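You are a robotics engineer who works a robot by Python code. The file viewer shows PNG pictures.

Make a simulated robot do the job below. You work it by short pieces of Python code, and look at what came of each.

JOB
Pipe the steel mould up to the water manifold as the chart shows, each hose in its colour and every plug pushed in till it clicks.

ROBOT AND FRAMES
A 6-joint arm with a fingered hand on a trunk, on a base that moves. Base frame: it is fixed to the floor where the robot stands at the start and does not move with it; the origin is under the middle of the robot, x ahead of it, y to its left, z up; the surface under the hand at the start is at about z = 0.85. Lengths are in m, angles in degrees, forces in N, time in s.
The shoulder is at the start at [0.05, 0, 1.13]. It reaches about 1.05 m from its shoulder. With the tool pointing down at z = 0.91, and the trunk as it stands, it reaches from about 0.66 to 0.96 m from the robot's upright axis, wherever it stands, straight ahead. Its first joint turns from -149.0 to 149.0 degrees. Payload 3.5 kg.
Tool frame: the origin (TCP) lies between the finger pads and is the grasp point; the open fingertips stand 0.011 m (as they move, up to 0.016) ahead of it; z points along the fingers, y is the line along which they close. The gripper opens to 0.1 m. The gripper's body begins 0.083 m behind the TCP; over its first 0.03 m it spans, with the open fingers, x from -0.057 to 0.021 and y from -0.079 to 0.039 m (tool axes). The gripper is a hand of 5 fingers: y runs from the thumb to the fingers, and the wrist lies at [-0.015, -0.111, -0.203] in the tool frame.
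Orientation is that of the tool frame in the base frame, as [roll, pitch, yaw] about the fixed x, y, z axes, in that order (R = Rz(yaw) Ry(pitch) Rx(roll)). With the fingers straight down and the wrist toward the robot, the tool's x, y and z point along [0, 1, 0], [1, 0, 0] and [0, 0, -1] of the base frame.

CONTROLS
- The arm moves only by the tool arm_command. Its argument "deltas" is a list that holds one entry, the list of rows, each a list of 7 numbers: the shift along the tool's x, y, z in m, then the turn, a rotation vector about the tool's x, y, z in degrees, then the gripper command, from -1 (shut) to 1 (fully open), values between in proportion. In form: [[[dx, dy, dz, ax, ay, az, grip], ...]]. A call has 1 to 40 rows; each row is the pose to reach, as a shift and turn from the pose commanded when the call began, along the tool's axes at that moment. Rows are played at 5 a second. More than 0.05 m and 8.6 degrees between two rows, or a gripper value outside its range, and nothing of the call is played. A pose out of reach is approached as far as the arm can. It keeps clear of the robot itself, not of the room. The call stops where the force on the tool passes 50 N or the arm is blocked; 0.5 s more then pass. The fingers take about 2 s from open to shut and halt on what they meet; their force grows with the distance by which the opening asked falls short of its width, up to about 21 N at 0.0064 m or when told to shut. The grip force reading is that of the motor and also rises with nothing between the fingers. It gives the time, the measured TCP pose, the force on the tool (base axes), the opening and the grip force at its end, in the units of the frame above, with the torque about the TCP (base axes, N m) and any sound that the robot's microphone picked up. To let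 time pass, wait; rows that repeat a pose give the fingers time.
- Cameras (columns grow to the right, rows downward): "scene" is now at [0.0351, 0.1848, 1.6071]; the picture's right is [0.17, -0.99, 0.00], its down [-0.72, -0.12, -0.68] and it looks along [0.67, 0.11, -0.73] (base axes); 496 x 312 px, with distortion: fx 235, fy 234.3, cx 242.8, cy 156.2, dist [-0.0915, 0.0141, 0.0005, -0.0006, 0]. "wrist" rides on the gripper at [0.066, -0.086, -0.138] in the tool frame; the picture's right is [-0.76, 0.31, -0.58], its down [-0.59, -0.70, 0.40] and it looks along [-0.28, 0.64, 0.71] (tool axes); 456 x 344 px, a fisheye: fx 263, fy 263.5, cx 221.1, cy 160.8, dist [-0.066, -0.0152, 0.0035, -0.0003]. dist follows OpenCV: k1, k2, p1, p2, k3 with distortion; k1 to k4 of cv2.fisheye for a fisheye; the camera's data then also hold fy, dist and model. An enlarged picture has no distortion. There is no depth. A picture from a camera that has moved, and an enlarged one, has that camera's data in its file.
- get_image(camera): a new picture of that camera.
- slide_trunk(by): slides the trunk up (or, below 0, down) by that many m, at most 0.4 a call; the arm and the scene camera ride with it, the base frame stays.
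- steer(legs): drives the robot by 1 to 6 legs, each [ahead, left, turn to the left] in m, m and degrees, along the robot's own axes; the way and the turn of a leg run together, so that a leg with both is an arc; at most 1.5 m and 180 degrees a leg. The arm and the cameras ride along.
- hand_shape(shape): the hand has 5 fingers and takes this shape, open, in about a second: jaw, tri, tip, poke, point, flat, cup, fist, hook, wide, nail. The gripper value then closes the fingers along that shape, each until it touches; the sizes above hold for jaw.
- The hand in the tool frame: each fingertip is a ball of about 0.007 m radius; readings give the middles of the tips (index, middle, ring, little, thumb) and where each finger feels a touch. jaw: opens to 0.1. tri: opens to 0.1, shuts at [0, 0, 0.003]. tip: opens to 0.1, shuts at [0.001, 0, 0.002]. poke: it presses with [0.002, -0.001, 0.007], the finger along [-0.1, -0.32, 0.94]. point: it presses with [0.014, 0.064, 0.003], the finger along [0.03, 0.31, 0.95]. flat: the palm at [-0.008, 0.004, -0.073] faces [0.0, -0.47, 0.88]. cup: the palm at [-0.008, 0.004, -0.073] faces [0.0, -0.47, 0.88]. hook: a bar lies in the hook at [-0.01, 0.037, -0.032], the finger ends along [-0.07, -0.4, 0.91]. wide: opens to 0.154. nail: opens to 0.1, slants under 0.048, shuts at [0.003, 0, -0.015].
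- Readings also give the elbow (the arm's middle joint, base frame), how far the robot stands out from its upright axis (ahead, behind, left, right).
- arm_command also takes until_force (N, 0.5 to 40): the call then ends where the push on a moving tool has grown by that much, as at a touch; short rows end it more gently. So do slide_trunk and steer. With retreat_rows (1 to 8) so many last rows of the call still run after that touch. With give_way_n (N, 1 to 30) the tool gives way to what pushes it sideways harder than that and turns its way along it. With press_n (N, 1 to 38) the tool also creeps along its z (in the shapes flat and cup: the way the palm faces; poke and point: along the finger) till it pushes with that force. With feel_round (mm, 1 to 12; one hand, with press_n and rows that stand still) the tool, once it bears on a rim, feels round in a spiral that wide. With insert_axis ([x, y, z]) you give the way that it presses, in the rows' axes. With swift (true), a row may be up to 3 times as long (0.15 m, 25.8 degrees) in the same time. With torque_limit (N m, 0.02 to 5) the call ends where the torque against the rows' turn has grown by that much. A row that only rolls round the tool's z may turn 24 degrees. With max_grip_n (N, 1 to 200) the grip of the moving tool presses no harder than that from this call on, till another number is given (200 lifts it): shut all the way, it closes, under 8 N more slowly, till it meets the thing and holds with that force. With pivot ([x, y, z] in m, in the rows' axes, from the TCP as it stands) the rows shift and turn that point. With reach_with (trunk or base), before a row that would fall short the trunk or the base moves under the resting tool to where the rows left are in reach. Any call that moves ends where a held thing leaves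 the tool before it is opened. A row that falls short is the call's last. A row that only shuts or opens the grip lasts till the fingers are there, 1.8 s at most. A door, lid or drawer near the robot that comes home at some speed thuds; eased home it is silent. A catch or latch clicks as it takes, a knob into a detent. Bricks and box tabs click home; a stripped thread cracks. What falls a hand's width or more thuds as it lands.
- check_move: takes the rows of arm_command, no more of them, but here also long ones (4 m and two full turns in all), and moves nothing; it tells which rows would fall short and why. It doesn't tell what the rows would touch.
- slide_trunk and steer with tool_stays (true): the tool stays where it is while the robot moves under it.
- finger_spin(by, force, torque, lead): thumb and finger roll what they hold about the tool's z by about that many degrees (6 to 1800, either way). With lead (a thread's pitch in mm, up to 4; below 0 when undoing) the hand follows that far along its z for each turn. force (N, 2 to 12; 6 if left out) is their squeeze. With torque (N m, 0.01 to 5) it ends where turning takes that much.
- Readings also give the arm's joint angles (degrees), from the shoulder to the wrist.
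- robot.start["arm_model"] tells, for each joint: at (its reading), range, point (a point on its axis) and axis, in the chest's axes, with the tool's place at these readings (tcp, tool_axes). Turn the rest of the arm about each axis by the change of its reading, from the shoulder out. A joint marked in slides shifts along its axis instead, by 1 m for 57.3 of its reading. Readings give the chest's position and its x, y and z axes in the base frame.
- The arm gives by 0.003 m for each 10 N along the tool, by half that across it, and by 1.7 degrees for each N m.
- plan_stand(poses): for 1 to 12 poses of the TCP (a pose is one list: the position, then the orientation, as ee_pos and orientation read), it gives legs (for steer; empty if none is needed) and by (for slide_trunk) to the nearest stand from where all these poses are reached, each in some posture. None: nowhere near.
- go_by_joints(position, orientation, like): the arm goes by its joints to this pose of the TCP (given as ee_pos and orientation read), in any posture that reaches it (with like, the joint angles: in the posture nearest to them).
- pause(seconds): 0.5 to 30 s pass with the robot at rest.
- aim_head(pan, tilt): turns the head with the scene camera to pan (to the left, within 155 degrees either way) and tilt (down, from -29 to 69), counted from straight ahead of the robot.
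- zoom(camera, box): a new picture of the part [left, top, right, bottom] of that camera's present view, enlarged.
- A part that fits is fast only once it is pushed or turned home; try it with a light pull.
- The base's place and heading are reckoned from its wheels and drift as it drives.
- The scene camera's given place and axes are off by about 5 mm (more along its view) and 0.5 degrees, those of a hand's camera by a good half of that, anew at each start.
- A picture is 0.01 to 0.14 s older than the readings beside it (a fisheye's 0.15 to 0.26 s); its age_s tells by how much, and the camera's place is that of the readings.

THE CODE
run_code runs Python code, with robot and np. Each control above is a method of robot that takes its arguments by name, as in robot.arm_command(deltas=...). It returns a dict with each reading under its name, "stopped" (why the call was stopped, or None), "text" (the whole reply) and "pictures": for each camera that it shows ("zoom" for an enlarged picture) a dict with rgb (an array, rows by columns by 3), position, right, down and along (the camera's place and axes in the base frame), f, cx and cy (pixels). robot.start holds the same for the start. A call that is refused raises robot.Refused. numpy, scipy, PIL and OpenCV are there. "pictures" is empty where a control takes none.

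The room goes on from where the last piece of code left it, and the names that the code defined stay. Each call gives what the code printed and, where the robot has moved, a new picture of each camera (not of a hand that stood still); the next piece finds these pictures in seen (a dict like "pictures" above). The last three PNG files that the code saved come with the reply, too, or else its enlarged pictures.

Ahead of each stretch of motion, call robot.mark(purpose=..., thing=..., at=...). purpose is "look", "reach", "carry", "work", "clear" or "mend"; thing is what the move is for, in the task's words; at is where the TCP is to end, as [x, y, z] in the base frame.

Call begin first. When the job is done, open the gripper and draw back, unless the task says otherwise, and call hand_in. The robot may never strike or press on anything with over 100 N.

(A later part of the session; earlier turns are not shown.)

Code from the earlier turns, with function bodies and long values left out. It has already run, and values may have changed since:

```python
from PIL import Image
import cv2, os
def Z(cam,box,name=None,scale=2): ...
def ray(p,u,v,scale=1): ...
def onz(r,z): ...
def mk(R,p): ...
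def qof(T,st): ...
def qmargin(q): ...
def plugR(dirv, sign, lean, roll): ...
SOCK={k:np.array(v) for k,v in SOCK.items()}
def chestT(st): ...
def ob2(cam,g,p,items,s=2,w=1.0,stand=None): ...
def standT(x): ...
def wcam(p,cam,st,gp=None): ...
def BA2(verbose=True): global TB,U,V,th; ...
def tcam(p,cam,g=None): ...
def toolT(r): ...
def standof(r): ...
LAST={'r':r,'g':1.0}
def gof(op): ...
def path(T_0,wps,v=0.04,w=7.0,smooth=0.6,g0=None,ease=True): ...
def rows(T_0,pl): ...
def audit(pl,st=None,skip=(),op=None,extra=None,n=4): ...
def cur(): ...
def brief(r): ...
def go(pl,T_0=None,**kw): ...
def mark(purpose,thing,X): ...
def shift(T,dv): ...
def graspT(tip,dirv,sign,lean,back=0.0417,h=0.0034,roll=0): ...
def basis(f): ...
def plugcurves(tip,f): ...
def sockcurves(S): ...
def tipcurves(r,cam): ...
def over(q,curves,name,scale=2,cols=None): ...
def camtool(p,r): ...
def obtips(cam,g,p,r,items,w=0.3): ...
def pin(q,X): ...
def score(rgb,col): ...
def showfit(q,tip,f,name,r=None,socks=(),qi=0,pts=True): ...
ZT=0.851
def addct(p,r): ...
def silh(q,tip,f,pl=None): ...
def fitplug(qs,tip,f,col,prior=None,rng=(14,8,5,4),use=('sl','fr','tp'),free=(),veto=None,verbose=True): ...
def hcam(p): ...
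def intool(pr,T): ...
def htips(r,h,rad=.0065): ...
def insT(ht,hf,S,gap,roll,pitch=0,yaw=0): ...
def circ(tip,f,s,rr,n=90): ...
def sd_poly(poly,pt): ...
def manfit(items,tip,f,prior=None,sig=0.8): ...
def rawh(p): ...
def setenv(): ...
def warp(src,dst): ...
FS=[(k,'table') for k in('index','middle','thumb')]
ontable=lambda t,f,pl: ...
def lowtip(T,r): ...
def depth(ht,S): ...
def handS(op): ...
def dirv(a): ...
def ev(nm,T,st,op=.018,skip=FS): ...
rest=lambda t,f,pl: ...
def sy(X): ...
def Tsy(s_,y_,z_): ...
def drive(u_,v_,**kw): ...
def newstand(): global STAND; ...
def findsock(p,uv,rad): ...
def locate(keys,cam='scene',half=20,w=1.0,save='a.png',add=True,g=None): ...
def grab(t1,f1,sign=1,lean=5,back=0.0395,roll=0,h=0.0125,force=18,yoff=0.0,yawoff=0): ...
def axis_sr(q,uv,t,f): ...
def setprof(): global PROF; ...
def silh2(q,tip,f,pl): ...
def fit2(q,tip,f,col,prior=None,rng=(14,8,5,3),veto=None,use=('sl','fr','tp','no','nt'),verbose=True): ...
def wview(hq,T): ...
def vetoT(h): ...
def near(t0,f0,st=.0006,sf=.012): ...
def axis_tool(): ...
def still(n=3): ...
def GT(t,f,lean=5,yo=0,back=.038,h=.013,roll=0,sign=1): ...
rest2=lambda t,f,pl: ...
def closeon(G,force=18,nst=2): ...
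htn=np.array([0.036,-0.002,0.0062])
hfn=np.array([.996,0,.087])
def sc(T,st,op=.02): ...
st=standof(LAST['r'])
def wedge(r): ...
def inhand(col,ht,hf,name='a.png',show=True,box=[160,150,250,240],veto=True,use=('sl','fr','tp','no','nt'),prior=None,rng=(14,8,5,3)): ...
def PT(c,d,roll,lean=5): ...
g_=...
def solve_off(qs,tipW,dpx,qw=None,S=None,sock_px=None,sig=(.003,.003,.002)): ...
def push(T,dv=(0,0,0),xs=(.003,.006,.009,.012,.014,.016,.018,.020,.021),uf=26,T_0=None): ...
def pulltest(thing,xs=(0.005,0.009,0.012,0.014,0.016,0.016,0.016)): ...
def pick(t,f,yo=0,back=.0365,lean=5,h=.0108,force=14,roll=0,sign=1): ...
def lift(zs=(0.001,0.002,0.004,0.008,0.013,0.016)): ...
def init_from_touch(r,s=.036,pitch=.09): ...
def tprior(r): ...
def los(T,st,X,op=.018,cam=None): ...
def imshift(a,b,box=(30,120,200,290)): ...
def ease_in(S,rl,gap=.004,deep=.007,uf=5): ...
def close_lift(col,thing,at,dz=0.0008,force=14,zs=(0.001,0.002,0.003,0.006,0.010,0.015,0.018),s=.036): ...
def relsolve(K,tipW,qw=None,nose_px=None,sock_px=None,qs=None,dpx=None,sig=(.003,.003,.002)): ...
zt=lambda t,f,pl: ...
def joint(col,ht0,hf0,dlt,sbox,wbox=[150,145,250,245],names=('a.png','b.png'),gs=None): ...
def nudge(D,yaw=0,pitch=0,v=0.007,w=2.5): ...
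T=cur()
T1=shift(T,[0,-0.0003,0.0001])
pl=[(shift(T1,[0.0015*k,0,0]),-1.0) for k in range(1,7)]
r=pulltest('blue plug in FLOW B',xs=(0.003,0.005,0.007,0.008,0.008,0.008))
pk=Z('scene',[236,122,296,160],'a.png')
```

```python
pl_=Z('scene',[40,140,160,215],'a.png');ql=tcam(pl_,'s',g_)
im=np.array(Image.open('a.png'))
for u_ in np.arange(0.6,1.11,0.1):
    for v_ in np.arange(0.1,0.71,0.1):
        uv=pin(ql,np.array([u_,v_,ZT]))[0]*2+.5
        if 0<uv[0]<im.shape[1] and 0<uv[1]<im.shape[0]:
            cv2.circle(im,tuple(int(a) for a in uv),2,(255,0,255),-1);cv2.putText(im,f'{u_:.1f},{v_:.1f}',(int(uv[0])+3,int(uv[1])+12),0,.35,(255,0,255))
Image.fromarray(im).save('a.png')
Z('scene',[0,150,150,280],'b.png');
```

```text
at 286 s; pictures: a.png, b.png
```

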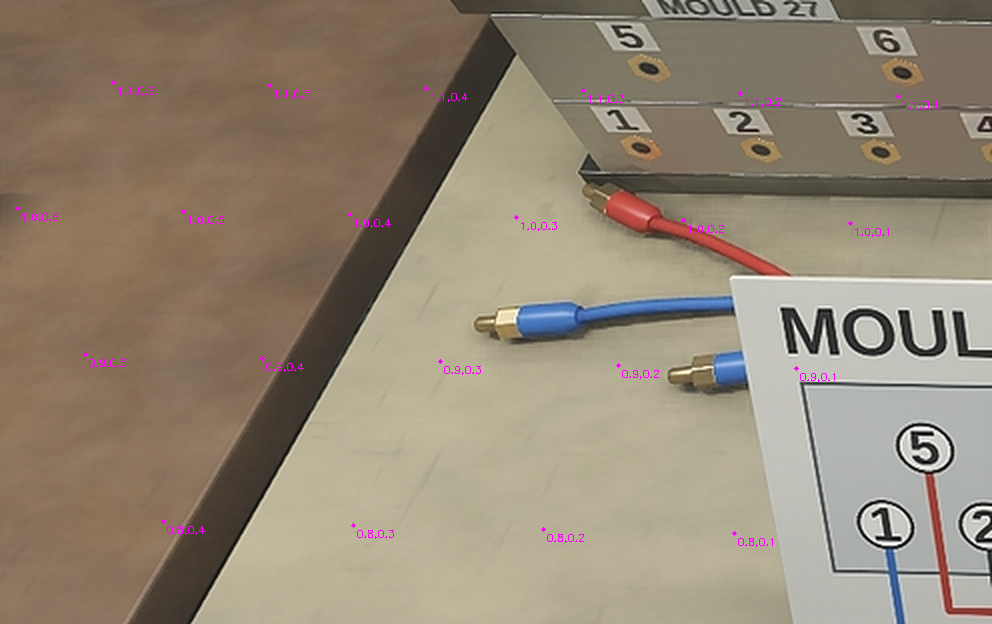

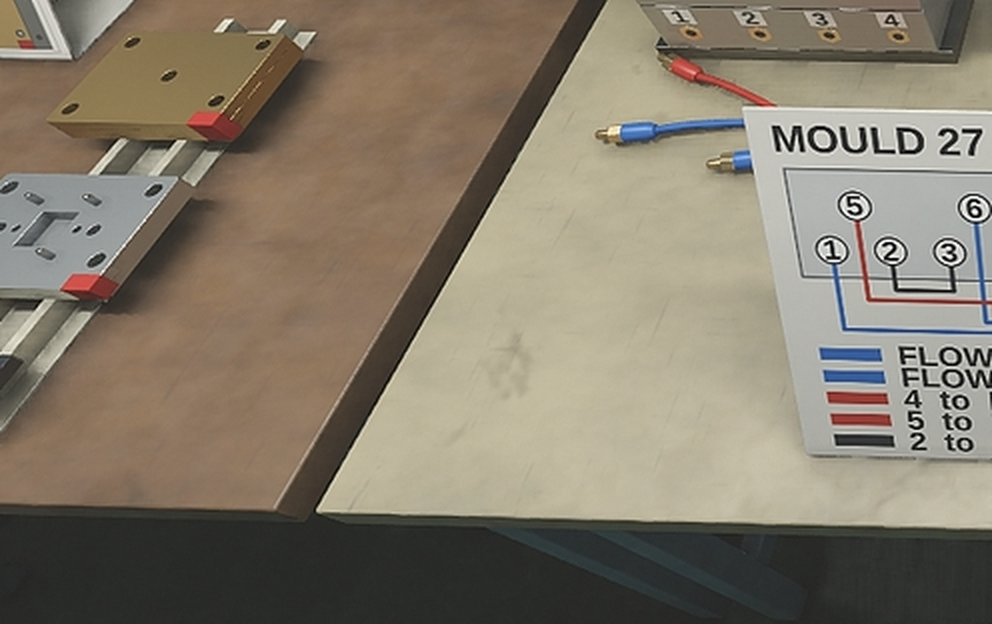

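```python
qk=tcam(pk,'s',g_)
a=onz(ray(qk,848,284,2),ZT+.0092);b=onz(ray(qk,680,272,2),ZT+.0092);fk=(a-b)/np.linalg.norm(a-b);print(a,fk)
tk,fk=a,dirv(-90)
T=LAST['cmd'].copy() ;Tn=shift(cur(),[0.002,0,0]);g=gof(0.032)
Tc=shift(cur(),[-0.003,0,0])   # commanded pose is about 3 mm behind the measured one while pulling
GK=GT(tk,fk,0,0,back=.037,h=.011,sign=-1);HK=shift(GK,[-0.003,0,0.035])
W1=shift(Tn,-Tn[:3,2]*0.035+[-.004,0,0])
W2=mk(plugR(dirv(25),1,3,25),[0.99,-0.43,1.02]);W3=mk(plugR(dirv(70),1,0,5),[1.12,-0.51,0.97])
plA=[(Tn,-1.0),(Tn,g)]+path(Tn,[(W1,g,0.02)],g0=g)
plB=path(W1,[(W2,g),(W3,g),(HK,g,0.028)],v=0.042,w=8,g0=g)
audit(plA+plB,n=7);ev('GK',GK,st,op=.032)
```

```text
[ 1.174  -0.5587  0.8602] [-0.0769 -0.997   0.    ]
Traceback (most recent call last):
  File "code164", line 12, in <module>
    audit(plA+plB,n=7);ev('GK',GK,st,op=.032)
    ~~~~~^^^^^^^^^^^^^
  File "code19", line 40, in audit
    qs.append(qof(T,st))
              ~~~^^^^^^
  File "code10", line 67, in qof
    def qof(T,st): return ik(np.linalg.inv(chestT(st))@T)
                          ~~^^^^^^^^^^^^^^^^^^^^^^^^^^^^^
  File "code10", line 23, in ik
    Tt=fk(q);rv=Rot.from_matrix(Tc[:3,:3]@Tt[:3,:3].T).as_rotvec();q[6]=np.degrees(rv@a6)
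TypeError: 'numpy.ndarray' object is not callable
at 286 s; pictures: none, as the robot has not moved
```

```python
import linecache,ast
fK=dirv(-90);tK=tk.copy()
src=''.join(linecache.getlines('code10'))
for n_ in ast.parse(src).body:
    if isinstance(n_,ast.FunctionDef) and n_.name=='fk': s_=ast.get_source_segment(src,n_);print(s_);exec(s_,globals())
audit(plA+plB,n=7);ev('GK',GK,st,op=.032)
```

```text
22 rows; clear [(0.014, 0, ('index', 'man')), (0.0202, 1, ('thumb', 'man')), (0.03, 21, ('middle', 'wall')), (0.0319, 0, ('middle', 'man')), (0.033, 21, ('index', 'wall')), (0.0355, 21, ('thumb', 'table')), (0.0365, 21, ('index', 'table'))]
 qmin [-22.  80.   0.   6. -16. -89.   1.] qmax [ -5.  93.   0.  12.  -1. -43. 113.] maxstep [1. 2. 0. 1. 4. 5. 9.]
    GK [ -4.  78.  12.  -1. -41.   1.] m 33.9 [(0.027, 'middle', 'wall'), (0.03, 'index', 'wall')]
at 286 s; pictures: none, as the robot has not moved
```

```python
mark('clear','blue hose at FLOW B',W1[:3,3])
r=go(plA,T_0=Tc,max_grip_n=16)
mark('reach','plug of the black hose',GK[:3,3])
r=go(path(cur(),[(W2,g),(W3,g),(HK,g,0.028)],v=0.042,w=8))
p=Z('wrist',[130,150,290,310]);q=tcam(p,'w')
over(q,plugcurves(tK,fK)+tipcurves(r,q),'a.png')
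Z('scene',[175,120,265,185],'b.png');
```

```text
tcp [ 0.9824 -0.3426  0.9965] F [ 0.1 -0.4 -0.2] {'stopped': None, 'clock': 288.3, 'torque': [0.01, -0.02, 0.01], 'opening': 0.0347, 'gripper_force': 0.0, "joints allow a turn about the tool's z of": [70.0, -60.0]} q [-20.3, 90.8, 0.0, 6.2, -0.5, -87.0, 111.0] chestz 1.2135
  tips [[0.0092, 0.0229, 0.0033], [-0.0087, 0.0233, 0.0036], [-0.0002, -0.0233, 0.0021]]
tcp [ 1.1725 -0.5206  0.8967] F [-0.2 -0.3  0. ] {'stopped': None, 'clock': 291.9, 'torque': [-0.04, -0.02, 0.0], 'opening': 0.0346, 'gripper_force': 0.0, "joints allow a turn about the tool's z of": [100.0, -90.0]} q [-4.4, 80.4, 0.0, 11.8, 0.3, -43.1, 0.1] chestz 1.2135
  tips [[0.0092, 0.0229, 0.0033], [-0.0087, 0.0233, 0.0036], [-0.0002, -0.0233, 0.0021]]
at 292 s; pictures: scene, wrist, a.png, b.png
```

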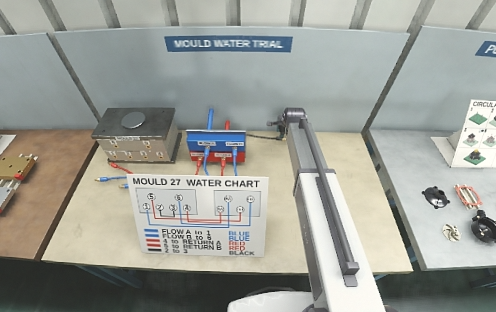

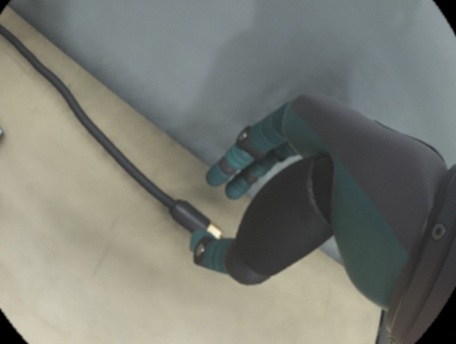

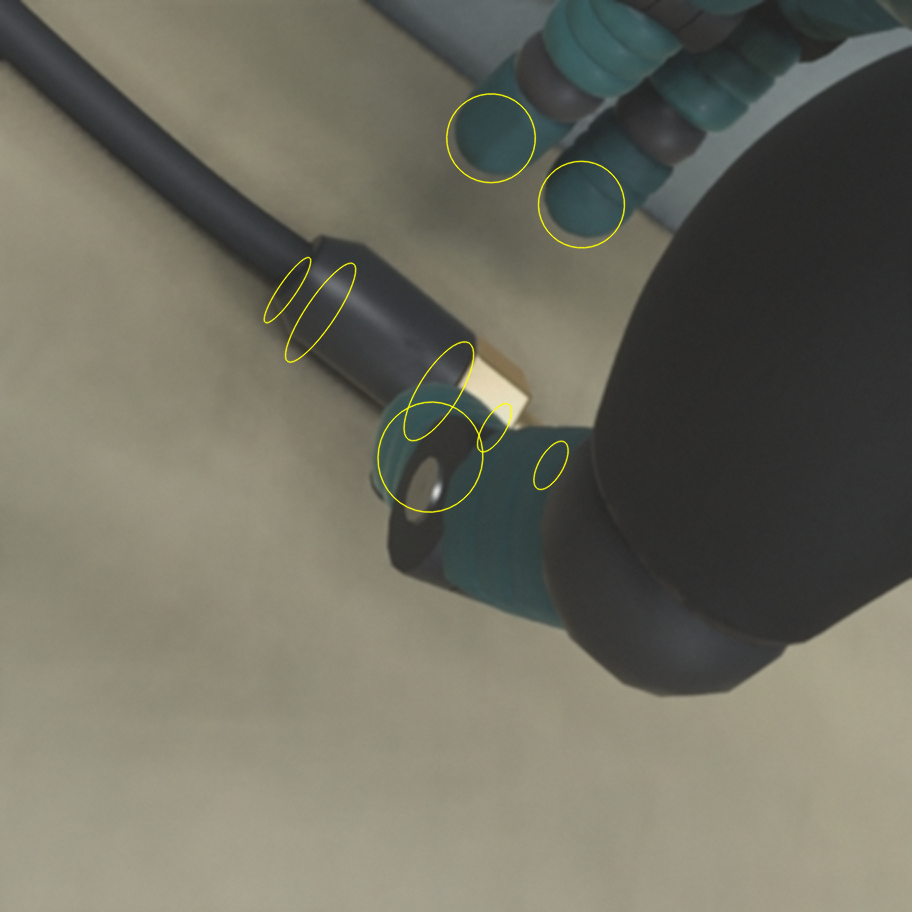

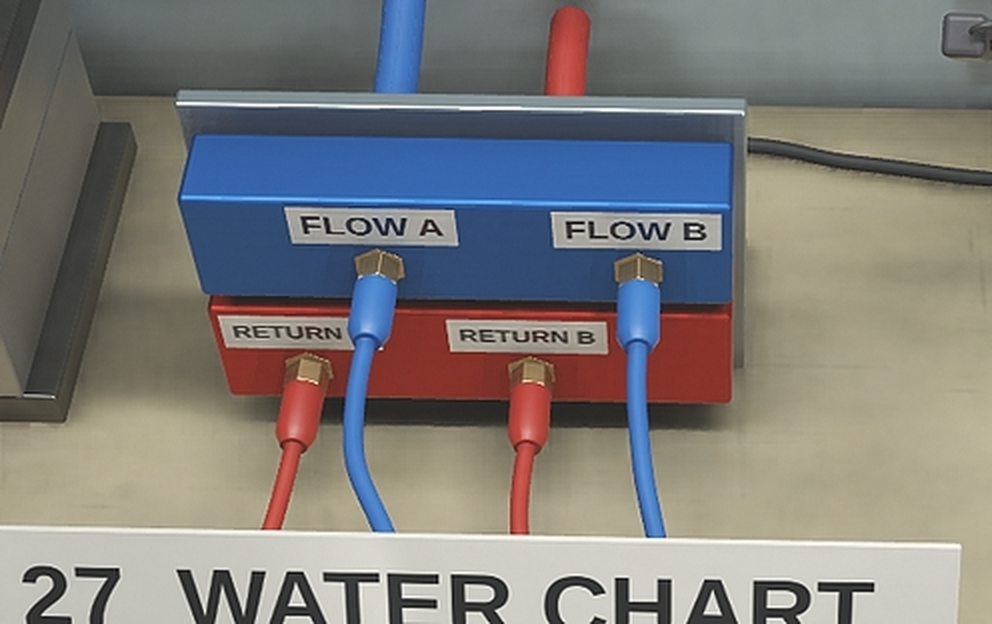

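```python
q=wview(hcam(p),cur())
t2,f2=fit2(q,tK+[.003,0,0],dirv(-93),'black',prior=rest2,rng=(12,8,5,3),use=('sl','fr','tp'),veto=[(370,400),(440,380),(520,425),(600,425),(600,900),(370,900)]);showfit(q,t2,f2,'a.png',r=r)
print(t2-tK,np.degrees(np.arctan2(f2[1],f2[0])))
```

```text
edges 51 rms 1.13 prior [ 0.3 -5.7] tip [ 1.1737 -0.5551  0.8579] dir [ 0.0217 -0.9893 -0.1442] ctr [ 1.1729 -0.5175  0.8634]
[-0.0003  0.0036 -0.0023] -88.74564754342349
at 292 s; pictures: a.png
```

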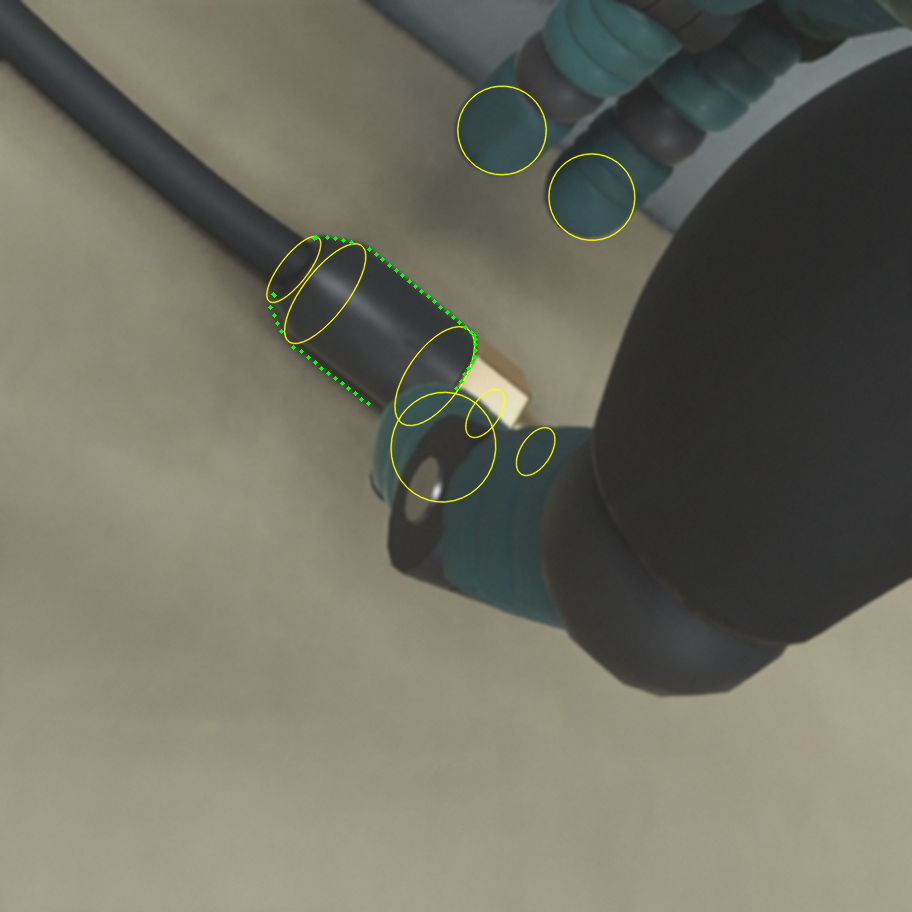

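```python
rest3=lambda t,f,pl: np.array([((t-f*.016)[2]-ZT-.0092)/.0001,(f[2]+.015)/.002])
t2,f2=fit2(q,tK+[.003,0,0],dirv(-93),'black',prior=rest3,rng=(12,8,5,3),use=('sl','fr','tp'),veto=[(250,300),(330,330),(440,380),(520,425),(600,425),(600,900),(250,900)])
print(t2-tK,np.degrees(np.arctan2(f2[1],f2[0])))
def down(G,n=2):
    g=LAST['g'];pl=path(cur(),[(shift(G,[0,0,0.008]),g,0.014),(G,g,0.006)])+[(G,g)]*n;audit(pl,skip=FS,n=2)
    r=go(pl);wedge(r);return r
G=GT(t2,f2,-2,0,back=.0345,h=.0095,sign=-1)
r=down(G)
p=Z('wrist',[150,150,260,260],'a.png')
```

```text
edges 37 rms 0.65 prior [-0.3  0.1] tip [ 1.1716 -0.5569  0.8599] dir [-0.0817 -0.9965 -0.0148] ctr [ 1.1748 -0.5191  0.8605]
[-0.0024  0.0017 -0.0003] -94.68599480597116
8 rows; clear [(0.0275, 3, ('middle', 'wall')), (0.0288, 4, ('index', 'wall'))]
 qmin [ -5.  77.   0.  12.  -3. -43.   1.] qmax [ -5.  80.   0.  12.  -0. -40.   7.] maxstep [0. 1. 0. 0. 1. 1. 3.]
tcp [ 1.1752 -0.521   0.8626] F [1.8 0.8 1.6] {'stopped': None, 'clock': 293.6, 'mean force': [1.2, 0.37, 1.89], 'torque': [-0.01, -0.08, 0.02], 'opening': 0.0343, 'gripper_force': 0.0, 'touch': [None, [-0.0134, 0.0246, 0.0115], None, None, None], "joints allow a turn about the tool's z of": [90.0, -90.0]} q [-4.6, 77.5, 0.0, 12.2, -2.4, -40.7, 7.3] chestz 1.2136
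  tips [[0.0092, 0.0229, 0.0033], [-0.0094, 0.0243, 0.0035], [-0.0002, -0.0233, 0.0021]]
  touch-tip mm [None, [-4.0, 0.3, 8.0], None]
at 294 s; pictures: scene, wrist, a.png
```

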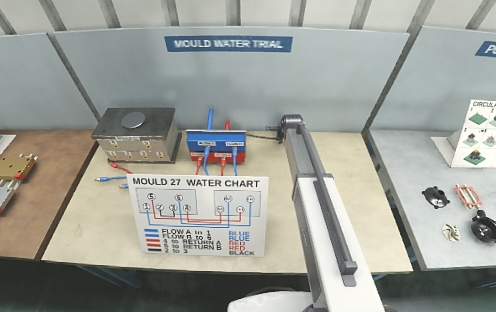

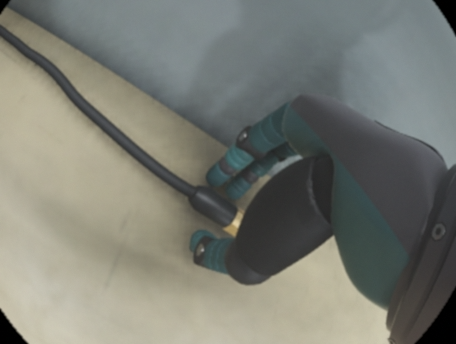

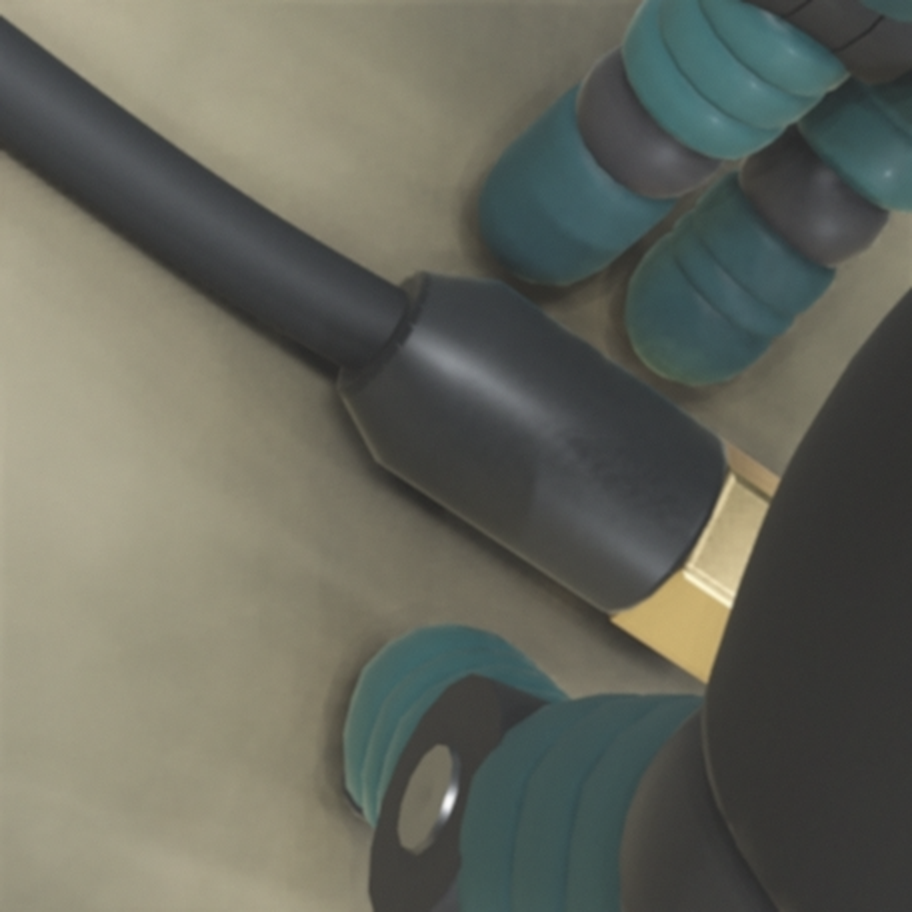

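```python
h=hcam(p)
zt=lambda t,f,pl:[((t-f*(t[0]/f[0]))[2]-0.0020)/.0003,(f[2]+.02)/.01]
t_,f_=fit2(h,np.array([-.035,.003,.0015]),np.array([-1,0,-.02]),'black',prior=zt,rng=(16,10,6,3),use=('sl','fr','tp'));showfit(h,t_,f_,'b.png')
c_=t_-f_*.0345;print(c_,np.degrees(np.arctan2(-f_[1],-f_[0])))
Tc=LAST['cmd'];G=Tc.copy();G[:2,3]+=(Tc[:3,:3]@np.array([c_[0],c_[1]+.001,0]))[:2];G[2,3]-=0.0007
assert np.linalg.norm(c_[:2])<.007
r=go([(G,LAST['g'])]+[(G,-1.0)]*4,T_0=Tc,max_grip_n=17);wedge(r)
mark('carry','black hose, out from behind the manifold',[1.14,-0.82,0.90])
r=lift((0.001,0.002,0.003,0.006,0.010,0.014))
p=Z('wrist',[150,150,260,260],'a.png')
```

```text
edges 66 rms 0.8 prior [-0.6  0.5] tip [-0.0354  0.0018  0.0013] dir [-0.9998  0.0124 -0.0146] ctr [0.0026 0.0013 0.0019]
[-0.0009  0.0014  0.0018] -0.711074976846973
tcp [ 1.177  -0.5234  0.8616] F [-0.1 -0.6  1.8] {'stopped': None, 'clock': 295.7, 'mean force': [0.46, 0.14, 3.1], 'torque': [-0.01, -0.03, 0.0], 'opening': 0.0149, 'gripper_force': 17.3, 'touch': [[0.0079, 0.0082, 0.0026], [-0.0099, 0.0091, 0.0045], None, None, [-0.0005, -0.0093, 0.0013]], "joints allow a turn about the tool's z of": [90.0, -90.0]} q [-4.5, 77.5, 0.0, 12.4, -2.3, -40.7, 7.1] chestz 1.2135
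  tips [[0.0076, 0.0124, 0.0025], [-0.0092, 0.0116, 0.0032], [0.0011, -0.014, 0.0016]]
  touch-tip mm [[0.3, -4.2, 0.1], [-0.7, -2.5, 1.3], [-1.6, 4.7, -0.3]]
tcp [ 1.1773 -0.5229  0.8738] F [ 0.2 -0.1 -0.6] {'stopped': None, 'clock': 297.2, 'torque': [-0.01, 0.0, -0.04], 'opening': 0.0141, 'gripper_force': 17.0, 'touch': [[0.0092, 0.0086, 0.003], [-0.0081, 0.0076, 0.0033], None, None, [0.0, -0.0091, 0.0021]], "joints allow a turn about the tool's z of": [90.0, -90.0]} q [-4.4, 78.5, 0.0, 12.3, -2.2, -41.8, 7.0] chestz 1.2135
  tips [[0.0076, 0.0124, 0.0025], [-0.0078, 0.0129, 0.0028], [0.0, -0.0143, 0.0012]]
  touch-tip mm [[1.6, -3.8, 0.5], [-0.3, -5.3, 0.5], [0.0, 5.2, 0.9]]
at 297 s; pictures: scene, wrist, b.png, a.png
```

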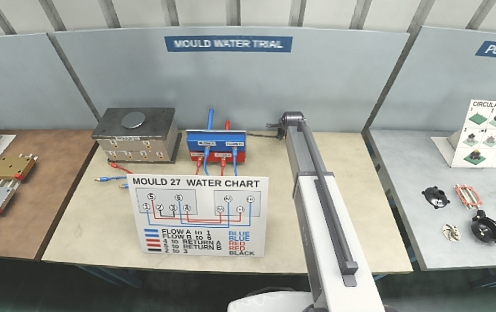

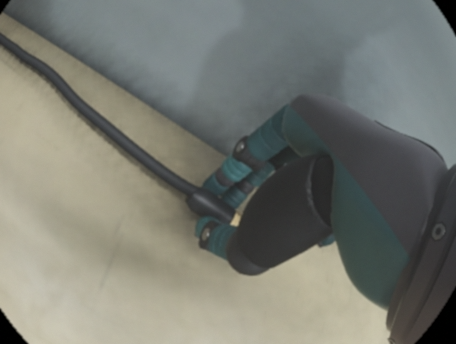

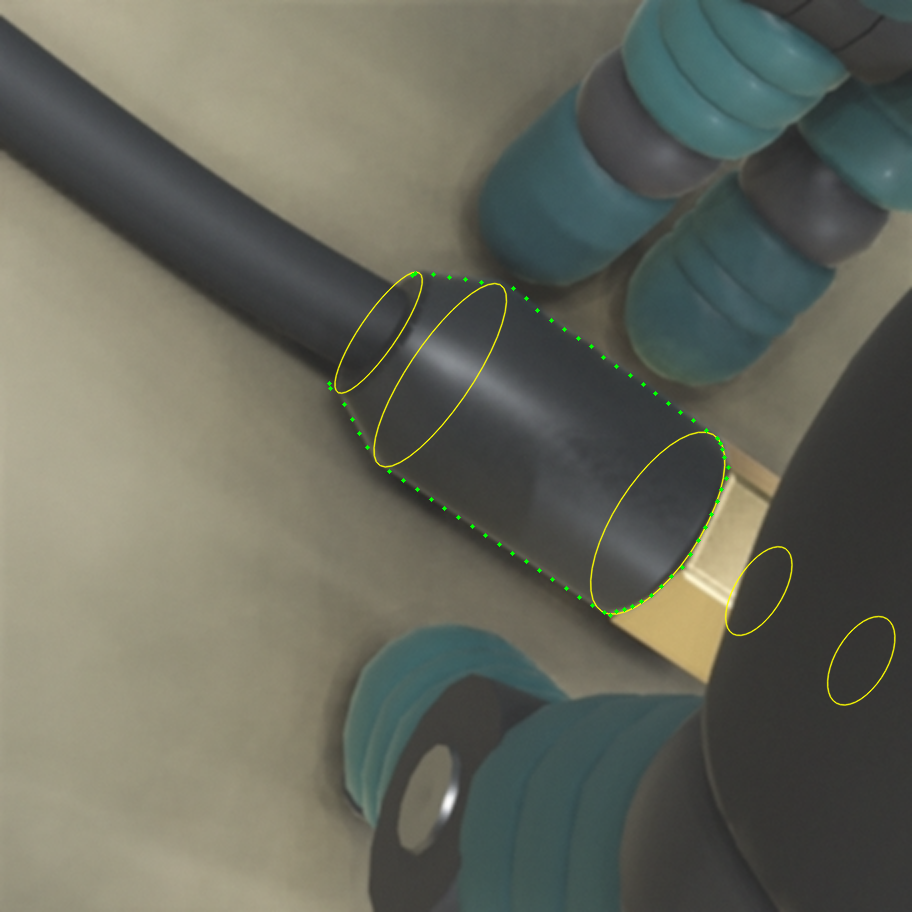

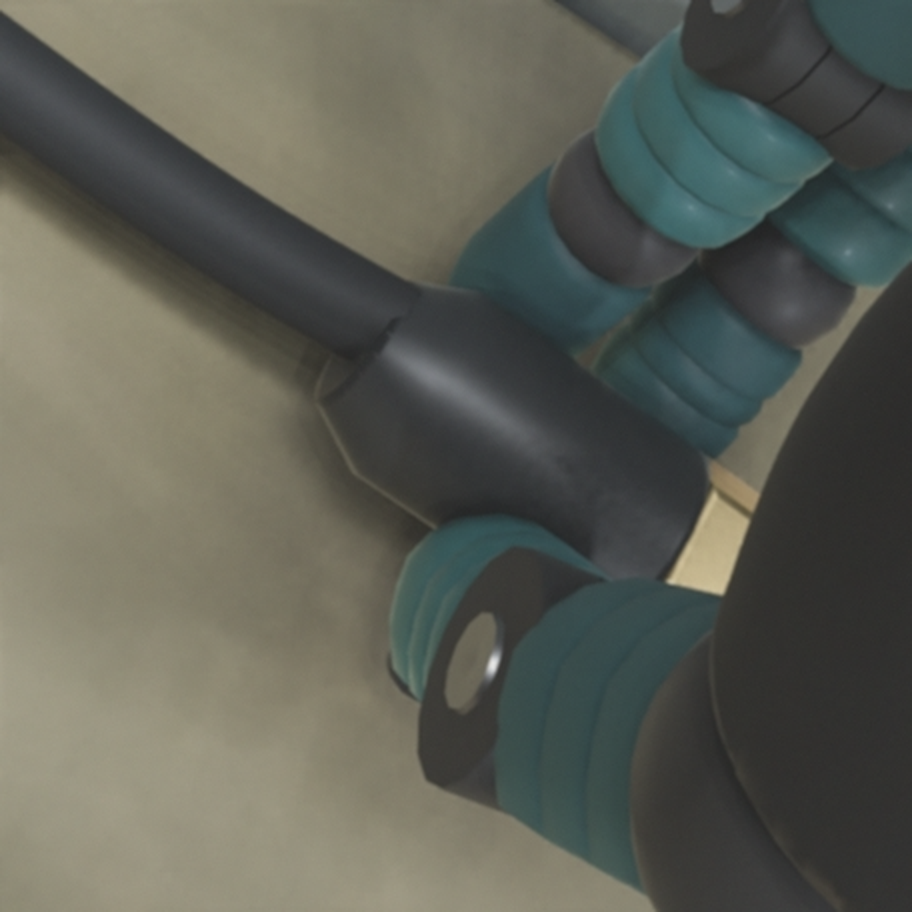

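```python
def PK(c,az,lean,roll=0): return mk(plugR(dirv(az+180),-1,lean,roll),c)
K1=PK([1.165,-0.60,0.882],85,2);K2=PK([1.14,-0.80,0.895],82,8)
pl=path(cur(),[(K1,-1.0),(K2,-1.0)],v=0.03,w=5);audit(pl,skip=FS,n=3)
r=go(pl);wedge(r)
Z('scene',[225,110,345,185],'b.png');
```

```text
12 rows; clear [(0.0288, 0, ('middle', 'wall')), (0.0298, 0, ('index', 'wall')), (0.0341, 0, ('ring', 'wall'))]
 qmin [ -4.  79.   0.  11.  -3. -43. -15.] qmax [ 16.  80.   0.  12.   1. -42.   7.] maxstep [2. 0. 0. 0. 1. 0. 2.]
tcp [ 1.1384 -0.801   0.8955] F [-1.   0.4 -0.8] {'stopped': None, 'clock': 300.2, 'torque': [0.0, 0.01, 0.01], 'opening': 0.0138, 'gripper_force': 17.1, 'touch': [[0.0084, 0.008, 0.0025], [-0.0097, 0.0082, 0.0031], None, None, [-0.0011, -0.0104, 0.002]], "joints allow a turn about the tool's z of": [110.0, -80.0]} q [15.6, 80.3, 0.0, 12.2, 0.5, -42.6, -14.1] chestz 1.2145
  tips [[0.0076, 0.0124, 0.0025], [-0.0101, 0.0118, 0.0028], [-0.0014, -0.0149, 0.0018]]
  touch-tip mm [[0.8, -4.4, 0.0], [0.4, -3.6, 0.3], [0.3, 4.5, 0.2]]
at 300 s; pictures: scene, wrist, b.png
```

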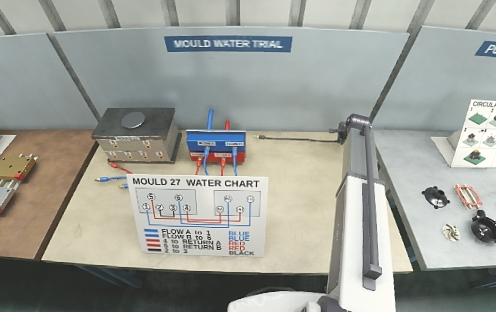

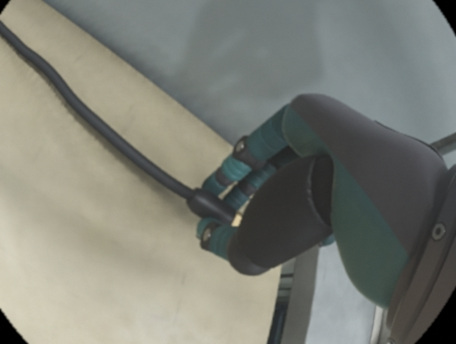

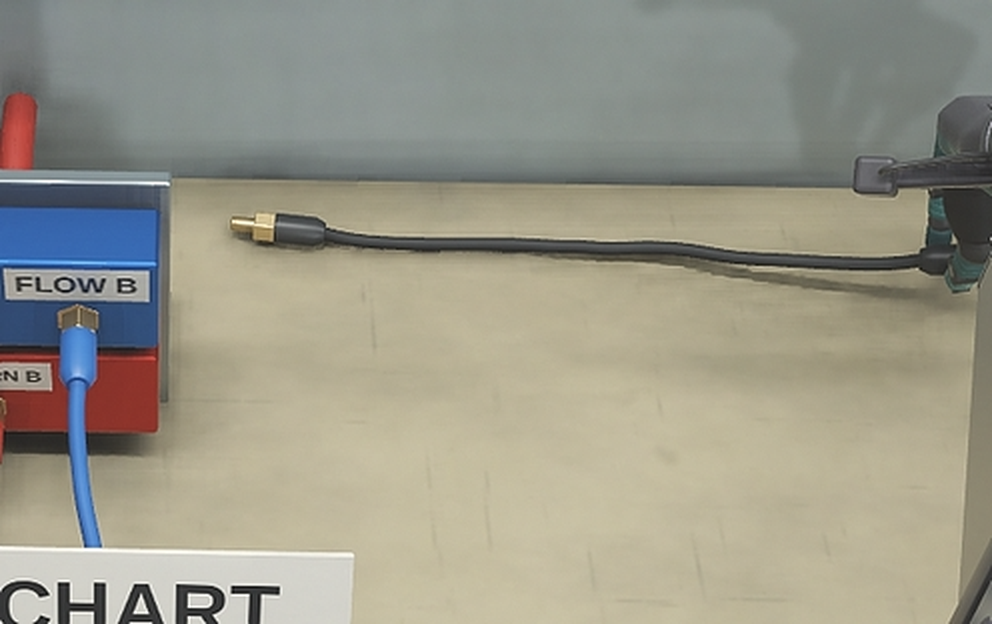

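```python
L1=PK([1.105,-0.76,0.99],78,28);L2=PK([1.075,-0.70,1.10],72,50);L3=PK([1.06,-0.63,1.20],68,70);L4=PK([1.05,-0.585,1.28],68,85)
L5=PK([0.99,-0.585,1.39],80,88);L6=PK([0.945,-0.59,1.46],90,88)
pl=path(cur(),[(L1,-1.0),(L2,-1.0),(L3,-1.0),(L4,-1.0,0.022),(L5,-1.0,0.025),(L6,-1.0,0.025)],v=0.03,w=6);audit(pl,skip=FS,n=3)
for T_ in (L1,L2,L3,L4,L5,L6): print(qof(T_,st).round(0))
# left stand and laying poses
for stL in ((0.22,0.36,st[2],1.213),(0.25,0.40,st[2],1.213),(0.2,0.3,st[2],1.213)):
    print(stL)
    for nm,T_ in (('land',PK([0.74,0.44,1.28],95,88)),('mid',PK([0.755,0.27,1.17],98,58)),('mid2',PK([0.775,0.12,1.0],100,33)),('lay',PK([0.785,0.055,0.868],100,14)),
       ('pickK1',PT([0.785,0.055,0.862],-80,0)),('s4',insT(htn,hfn,SOCK['4'],-.018,30)),('s1',insT(htn,hfn,SOCK['1'],0.03,30)),('B1l',PT([0.887,0.125,0.862],90,0)),('K2',PT([0.74,0.26,0.862],115,0))):
        ev(nm,T_,stL)
```

```text
27 rows; clear [(0.0678, 0, ('index', 'wall')), (0.0689, 0, ('middle', 'wall')), (0.0735, 0, ('palm', 'wall'))]
 qmin [-23.  81.   0.   4. -87. -91. -30.] qmax [ 15. 119.   0.  12.  -2. -43.  11.] maxstep [3. 3. 0. 1. 9. 5. 5.]
[  6.  87.   0.   9. -30. -51.   4.]
[ -5.  93.   0.   9. -56. -70.  11.]
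[-15.  96.   0.  10. -74. -86.   5.]
[-20.  98.   0.  11. -86. -92.  -5.]
[-22. 110.   0.   6. -86. -83. -19.]
[-23. 119.   0.   4. -80. -75. -30.]
(0.22, 0.36, np.float64(-3.9064041868554327), 1.213)
    land [-43. 101.  -2. -88. -87. -10.] m -9.3 [(0.2373, 'cam', 'leftstuff'), (0.2842, 'wrist', 'leftstuff')]
    mid [-14. 102.  -7. -52. -62. -11.] m -33.0 [(0.2462, 'cam', 'leftstuff'), (0.2725, 'middle', 'chart')]
    mid2 [ 19.  85.  -4.  -4. -37. -42.] m -19.7 [(0.1148, 'little', 'chart'), (0.1202, 'ring', 'chart')]
    lay [ 32.  74.   2.  27. -41. -66.] m 9.1 [(0.0288, 'palm', 'chart'), (0.0323, 'fore', 'chart')]
    pickK1 [  18.   77.   12.  -23. -107.  149.] m 8.3 [(0.0354, 'ring', 'table'), (0.0458, 'index', 'foot')]
    s4 [ 23.  84.  18.  -5. -77.  66.] m 6.3 [(0.003, 'index', 'mould'), (0.0082, 'thumb', 'mould')]
    s1 [  9.  83.  11.  -6. -77.  81.] m 37.8 [(0.0299, 'cam', 'mould'), (0.0509, 'index', 'mould')]
    B1l [ 24.  75.   6.  28. -47. -40.] m 31.3 [(0.0354, 'ring', 'table'), (0.0424, 'wrist', 'chart')]
    K2 [ 20.  70.  -2.  38. -54. -66.] m -9.9 [(0.0354, 'ring', 'table'), (0.0466, 'little', 'table')]
(0.25, 0.4, np.float64(-3.9064041868554327), 1.213)
    land [-41. 103.  -5. -87. -86. -12.] m -22.8 [(0.2373, 'cam', 'leftstuff'), (0.2842, 'wrist', 'leftstuff')]
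    mid [ -8. 103.  -9. -48. -58. -16.] m -42.6 [(0.2462, 'cam', 'leftstuff'), (0.2725, 'middle', 'chart')]
    mid2 [ 26.  85.  -4.   5. -37. -54.] m -22.3 [(0.1148, 'little', 'chart'), (0.1202, 'ring', 'chart')]
    lay [ 38.  74.   2.  30. -44. -73.] m 9.5 [(0.0288, 'palm', 'chart'), (0.0323, 'fore', 'chart')]
    pickK1 [  22.   77.   11.  -25. -105.  145.] m 10.2 [(0.0354, 'ring', 'table'), (0.0458, 'index', 'foot')]
    s4 [ 27.  84.  17.  -4. -77.  63.] m 8.2 [(0.003, 'index', 'mould'), (0.0082, 'thumb', 'mould')]
    s1 [ 13.  82.  10.  -6. -77.  77.] m 38.5 [(0.0299, 'cam', 'mould'), (0.0509, 'index', 'mould')]
    B1l [ 29.  75.   6.  31. -49. -46.] m 29.6 [(0.0354, 'ring', 'table'), (0.0424, 'wrist', 'chart')]
    K2 [ 27.  70.  -2.  40. -58. -73.] m -12.0 [(0.0354, 'ring', 'table'), (0.0466, 'little', 'table')]
(0.2, 0.3, np.float64(-3.9064041868554327), 1.213)
    land [-47. 100.   1. -89. -91.  -9.] m 6.0 [(0.2373, 'cam', 'leftstuff'), (0.2842, 'wrist', 'leftstuff')]
    mid [-22. 101.  -5. -57. -67.  -5.] m -23.4 [(0.2462, 'cam', 'leftstuff'), (0.2725, 'middle', 'chart')]
    mid2 [ 10.  85.  -4. -14. -39. -28.] m -19.7 [(0.1148, 'little', 'chart'), (0.1202, 'ring', 'chart')]
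    lay [ 24.  73.   1.  21. -38. -56.] m 5.0 [(0.0288, 'palm', 'chart'), (0.0323, 'fore', 'chart')]
    pickK1 [  13.   77.   12.  -20. -109.  154.] m 6.4 [(0.0354, 'ring', 'table'), (0.0458, 'index', 'foot')]
    s4 [ 19.  84.  17.  -5. -77.  71.] m 8.3 [(0.003, 'index', 'mould'), (0.0082, 'thumb', 'mould')]
    s1 [  4.  83.  12.  -7. -78.  86.] m 37.2 [(0.0299, 'cam', 'mould'), (0.0509, 'index', 'mould')]
    B1l [ 17.  75.   6.  24. -44. -32.] m 29.5 [(0.0354, 'ring', 'table'), (0.0424, 'wrist', 'chart')]
    K2 [ 12.  70.  -2.  36. -49. -58.] m -10.3 [(0.0354, 'ring', 'table'), (0.0466, 'little', 'table')]
at 300 s; pictures: none, as the robot has not moved
```

```python
mark('carry','black hose, to the mould',[0.785,0.055,0.868])
pl=path(cur(),[(L1,-1.0),(L2,-1.0),(L3,-1.0),(L4,-1.0,0.022)],v=0.03,w=6)
r=go(pl);wedge(r)
p=Z('wrist',[150,150,260,260],'a.png')
```

```text
tcp [ 1.0492 -0.5846  1.2788] F [ 0.6 -0.2 -1.8] {'stopped': None, 'clock': 305.1, 'torque': [-0.04, -0.02, 0.0], 'opening': 0.0114, 'gripper_force': 16.5, 'touch': [[0.0086, 0.007, 0.0029], [-0.0103, 0.006, 0.0036], None, None, [-0.0016, -0.0117, 0.0022]], "joints allow a turn about the tool's z of": [80.0, -50.0]} q [-20.3, 98.3, 0.0, 10.7, -86.3, -91.4, -5.1] chestz 1.2143
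  tips [[0.0086, 0.0112, 0.0032], [-0.0101, 0.0118, 0.0028], [-0.0014, -0.0149, 0.0018]]
  touch-tip mm [[0.0, -4.2, -0.3], [-0.2, -5.8, 0.8], [-0.2, 3.2, 0.4]]
at 305 s; pictures: scene, wrist, a.png
```

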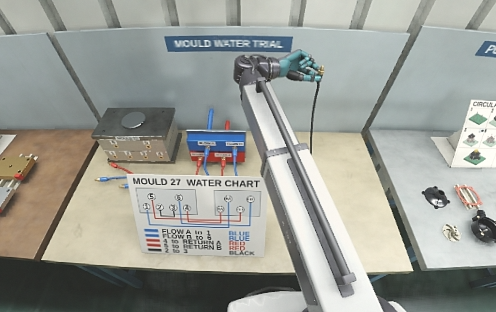

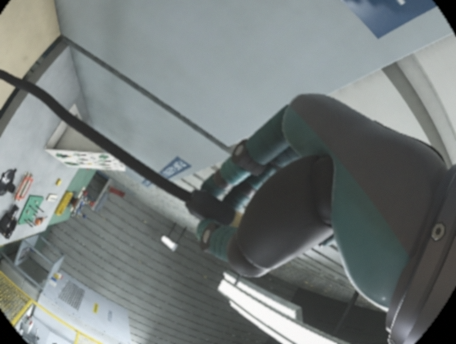

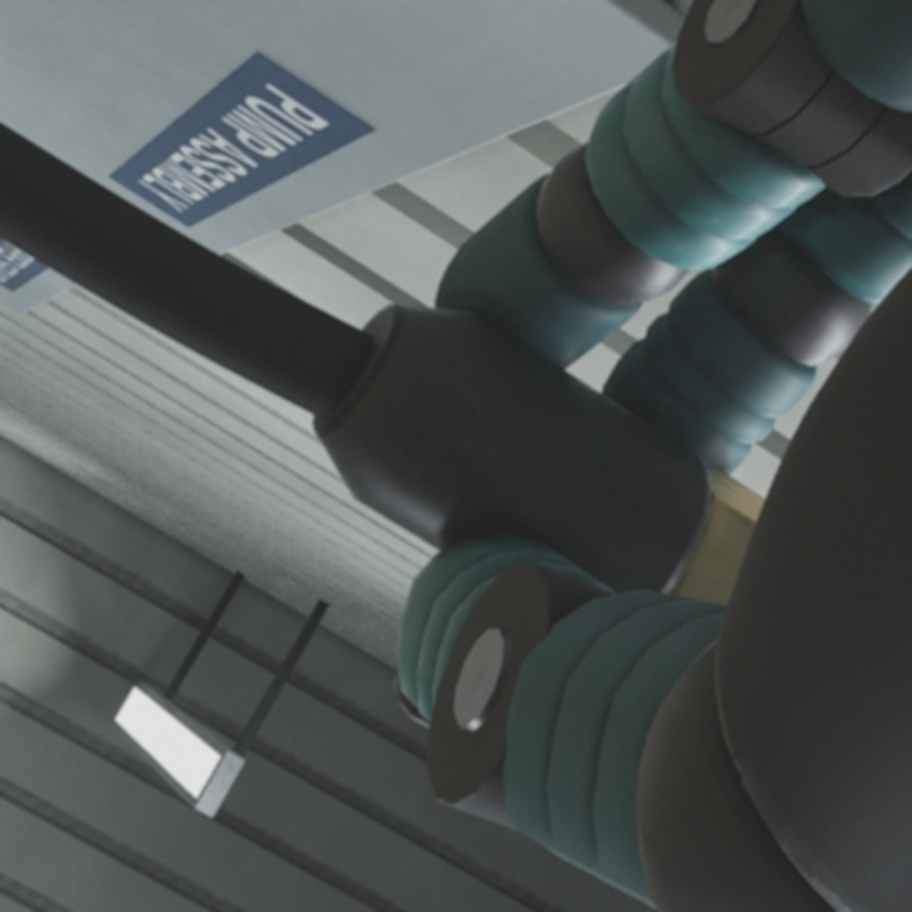

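```python
pl=path(cur(),[(L5,-1.0,0.025),(L6,-1.0,0.025)],v=0.03,w=6)
r=go(pl);wedge(r)
p=Z('scene',[240,60,380,200],'a.png');q=tcam(p,'s',g_)
T=cur()
for z_ in (1.0,1.05,1.1,1.15): print(z_,pin(q,np.array([T[0,3],T[1,3],z_]))*2)
```

```text
tcp [ 0.9429 -0.5885  1.4603] F [ 0.1  0.5 -1.5] {'stopped': None, 'clock': 311.4, 'torque': [0.01, 0.02, 0.02], 'opening': 0.0109, 'gripper_force': 17.2, 'touch': [[0.0088, 0.0068, 0.0031], [-0.0089, 0.0077, 0.0029], None, None, [0.0003, -0.0116, 0.0032]], "joints allow a turn about the tool's z of": [120.0, -30.0]} q [-23.2, 119.4, 0.0, 3.7, -79.8, -75.6, -29.6] chestz 1.2143
  tips [[0.0086, 0.0112, 0.0032], [-0.0085, 0.0112, 0.002], [-0.0002, -0.0157, 0.0027]]
  touch-tip mm [[0.2, -4.4, -0.1], [-0.4, -3.5, 0.9], [0.5, 4.1, 0.5]]
1.0 [[471.5902 440.7369]]
1.05 [[484.4533 402.8555]]
1.1 [[498.5813 361.2487]]
1.15 [[514.1705 315.3387]]
at 312 s; pictures: scene, wrist, a.png
```

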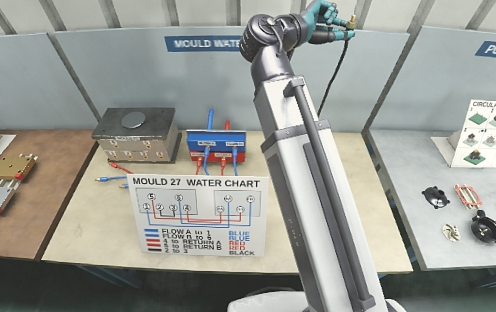

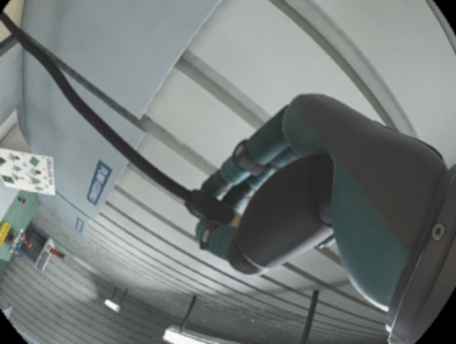

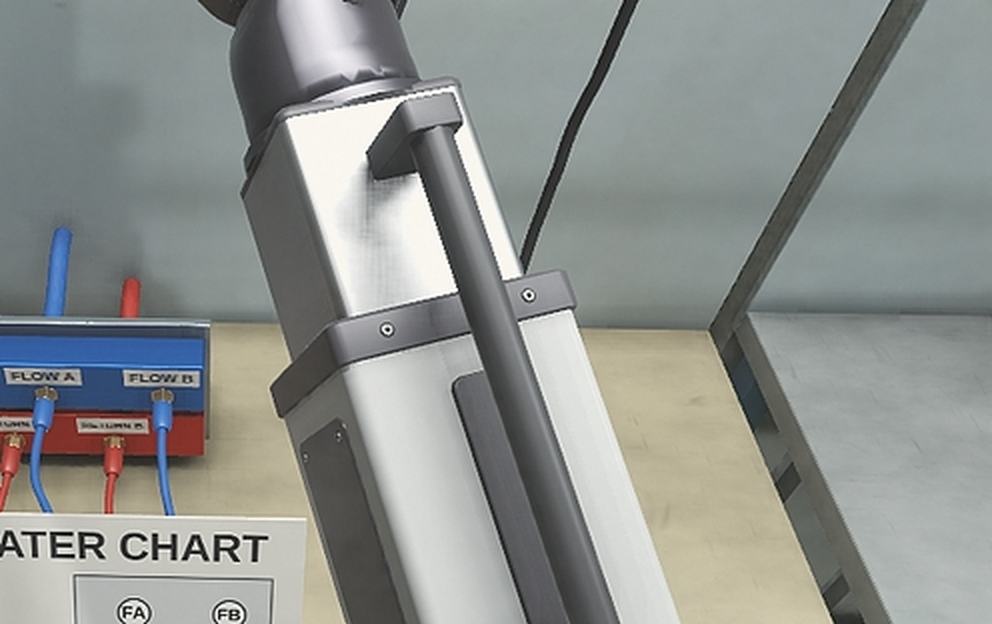

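```python
r=drive(0.24,0.40);wedge(r)
r=robot.aim_head(pan=-22,tilt=52);LAST['r']=r
newstand()
g_=locate(['1','2','3','4','5','6'],add=False)
```

```text
drive [-0.1621  0.9324  0.    ]
tcp [0.8427 0.3504 1.4614] F [ 0.9 -0.6 -2.3] {'stopped': None, 'clock': 321.1, 'torque': [0.03, 0.01, -0.01], 'opening': 0.0113, 'gripper_force': 17.0, 'touch': [[0.0083, 0.0068, 0.0017], [-0.0097, 0.0071, 0.0031], None, None, [-0.0006, -0.0109, 0.003]]} q [-23.1, 119.4, 0.0, 3.8, -79.9, -75.6, -29.5] chestz 1.2154
  tips [[0.0079, 0.0101, 0.0026], [-0.0098, 0.0108, 0.0032], [-0.0015, -0.0159, 0.0024]]
  touch-tip mm [[0.4, -3.3, -0.9], [0.1, -3.7, -0.1], [0.9, 5.0, 0.6]]
1 [ 6.5 -7.2] 0.77 89; 2 [ 5.9 -7.1] 0.77 86; 3 [ 5.8 -6.5] 0.77 86; 4 [ 5.9 -6. ] 0.76 89; 5 [ 6.6 -7.4] 0.81 87; 6 [ 6.4 -6.4] 0.79 90;
at 323 s; pictures: scene, wrist, a.png
```

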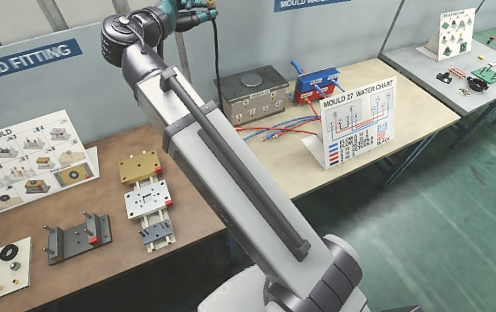

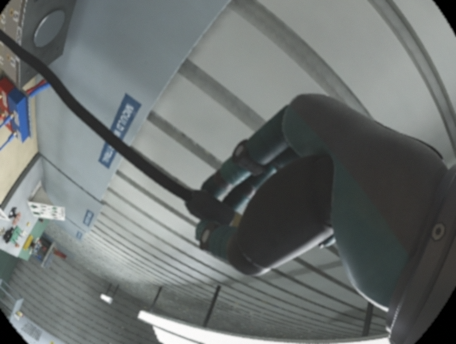

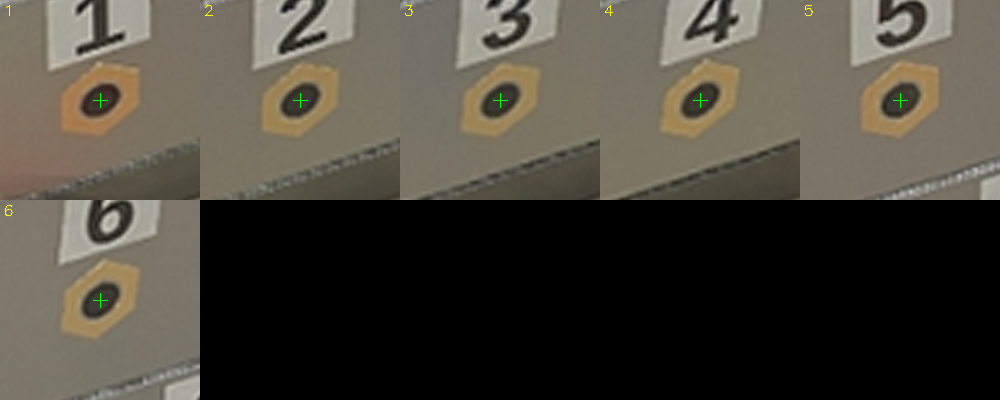

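```python
pa=Z('scene',[205,60,375,175],'a.png')
pb=Z('scene',[222,100,322,160],'b.png')
g_=locate(['1','2','3','4','5','6'],add=True,save=None)
BA2();setenv();st=standof(LAST['r']);print(st);print({k:v.round(4) for k,v in SOCK.items()})
```

```text
1 [ 6.5 -7.2] 0.77 89; 2 [ 5.9 -7.1] 0.77 87; 3 [ 5.8 -6.5] 0.77 87; 4 [ 5.9 -6. ] 0.76 88; 5 [ 6.6 -7.5] 0.81 85; 6 [ 6.4 -6.4] 0.79 90; 
cost 41.0 503 scene [-0.6292 -0.2955 -0.1752] [-0.0012 -0.0029  0.0212] wrist [-0.1836 -0.3643 -0.2153] [-0.001   0.0017  0.0066] stand [-0.0035 -0.0136  0.0205] th 4.201500554876479
big []
(np.float64(0.2296274195432627), np.float64(0.404949145344324), np.float64(-3.502152936939614), np.float64(1.2154))
{'1': array([1.0194, 0.2138, 0.8953]), '2': array([1.0193, 0.1439, 0.8952]), '3': array([1.0194, 0.074 , 0.8952]), '4': array([1.0193, 0.0041, 0.8953]), '5': array([1.0195, 0.1789, 0.965 ]), '6': array([1.0196, 0.0392, 0.965 ]), 'RA': array([ 1.0194, -0.1657,  0.8953]), 'RB': array([ 1.0193, -0.2655,  0.8953]), 'FA': array([ 1.0195, -0.2055,  0.965 ]), 'FB': array([ 1.0194, -0.3153,  0.9648])}
at 323 s; pictures: a.png, b.png
```

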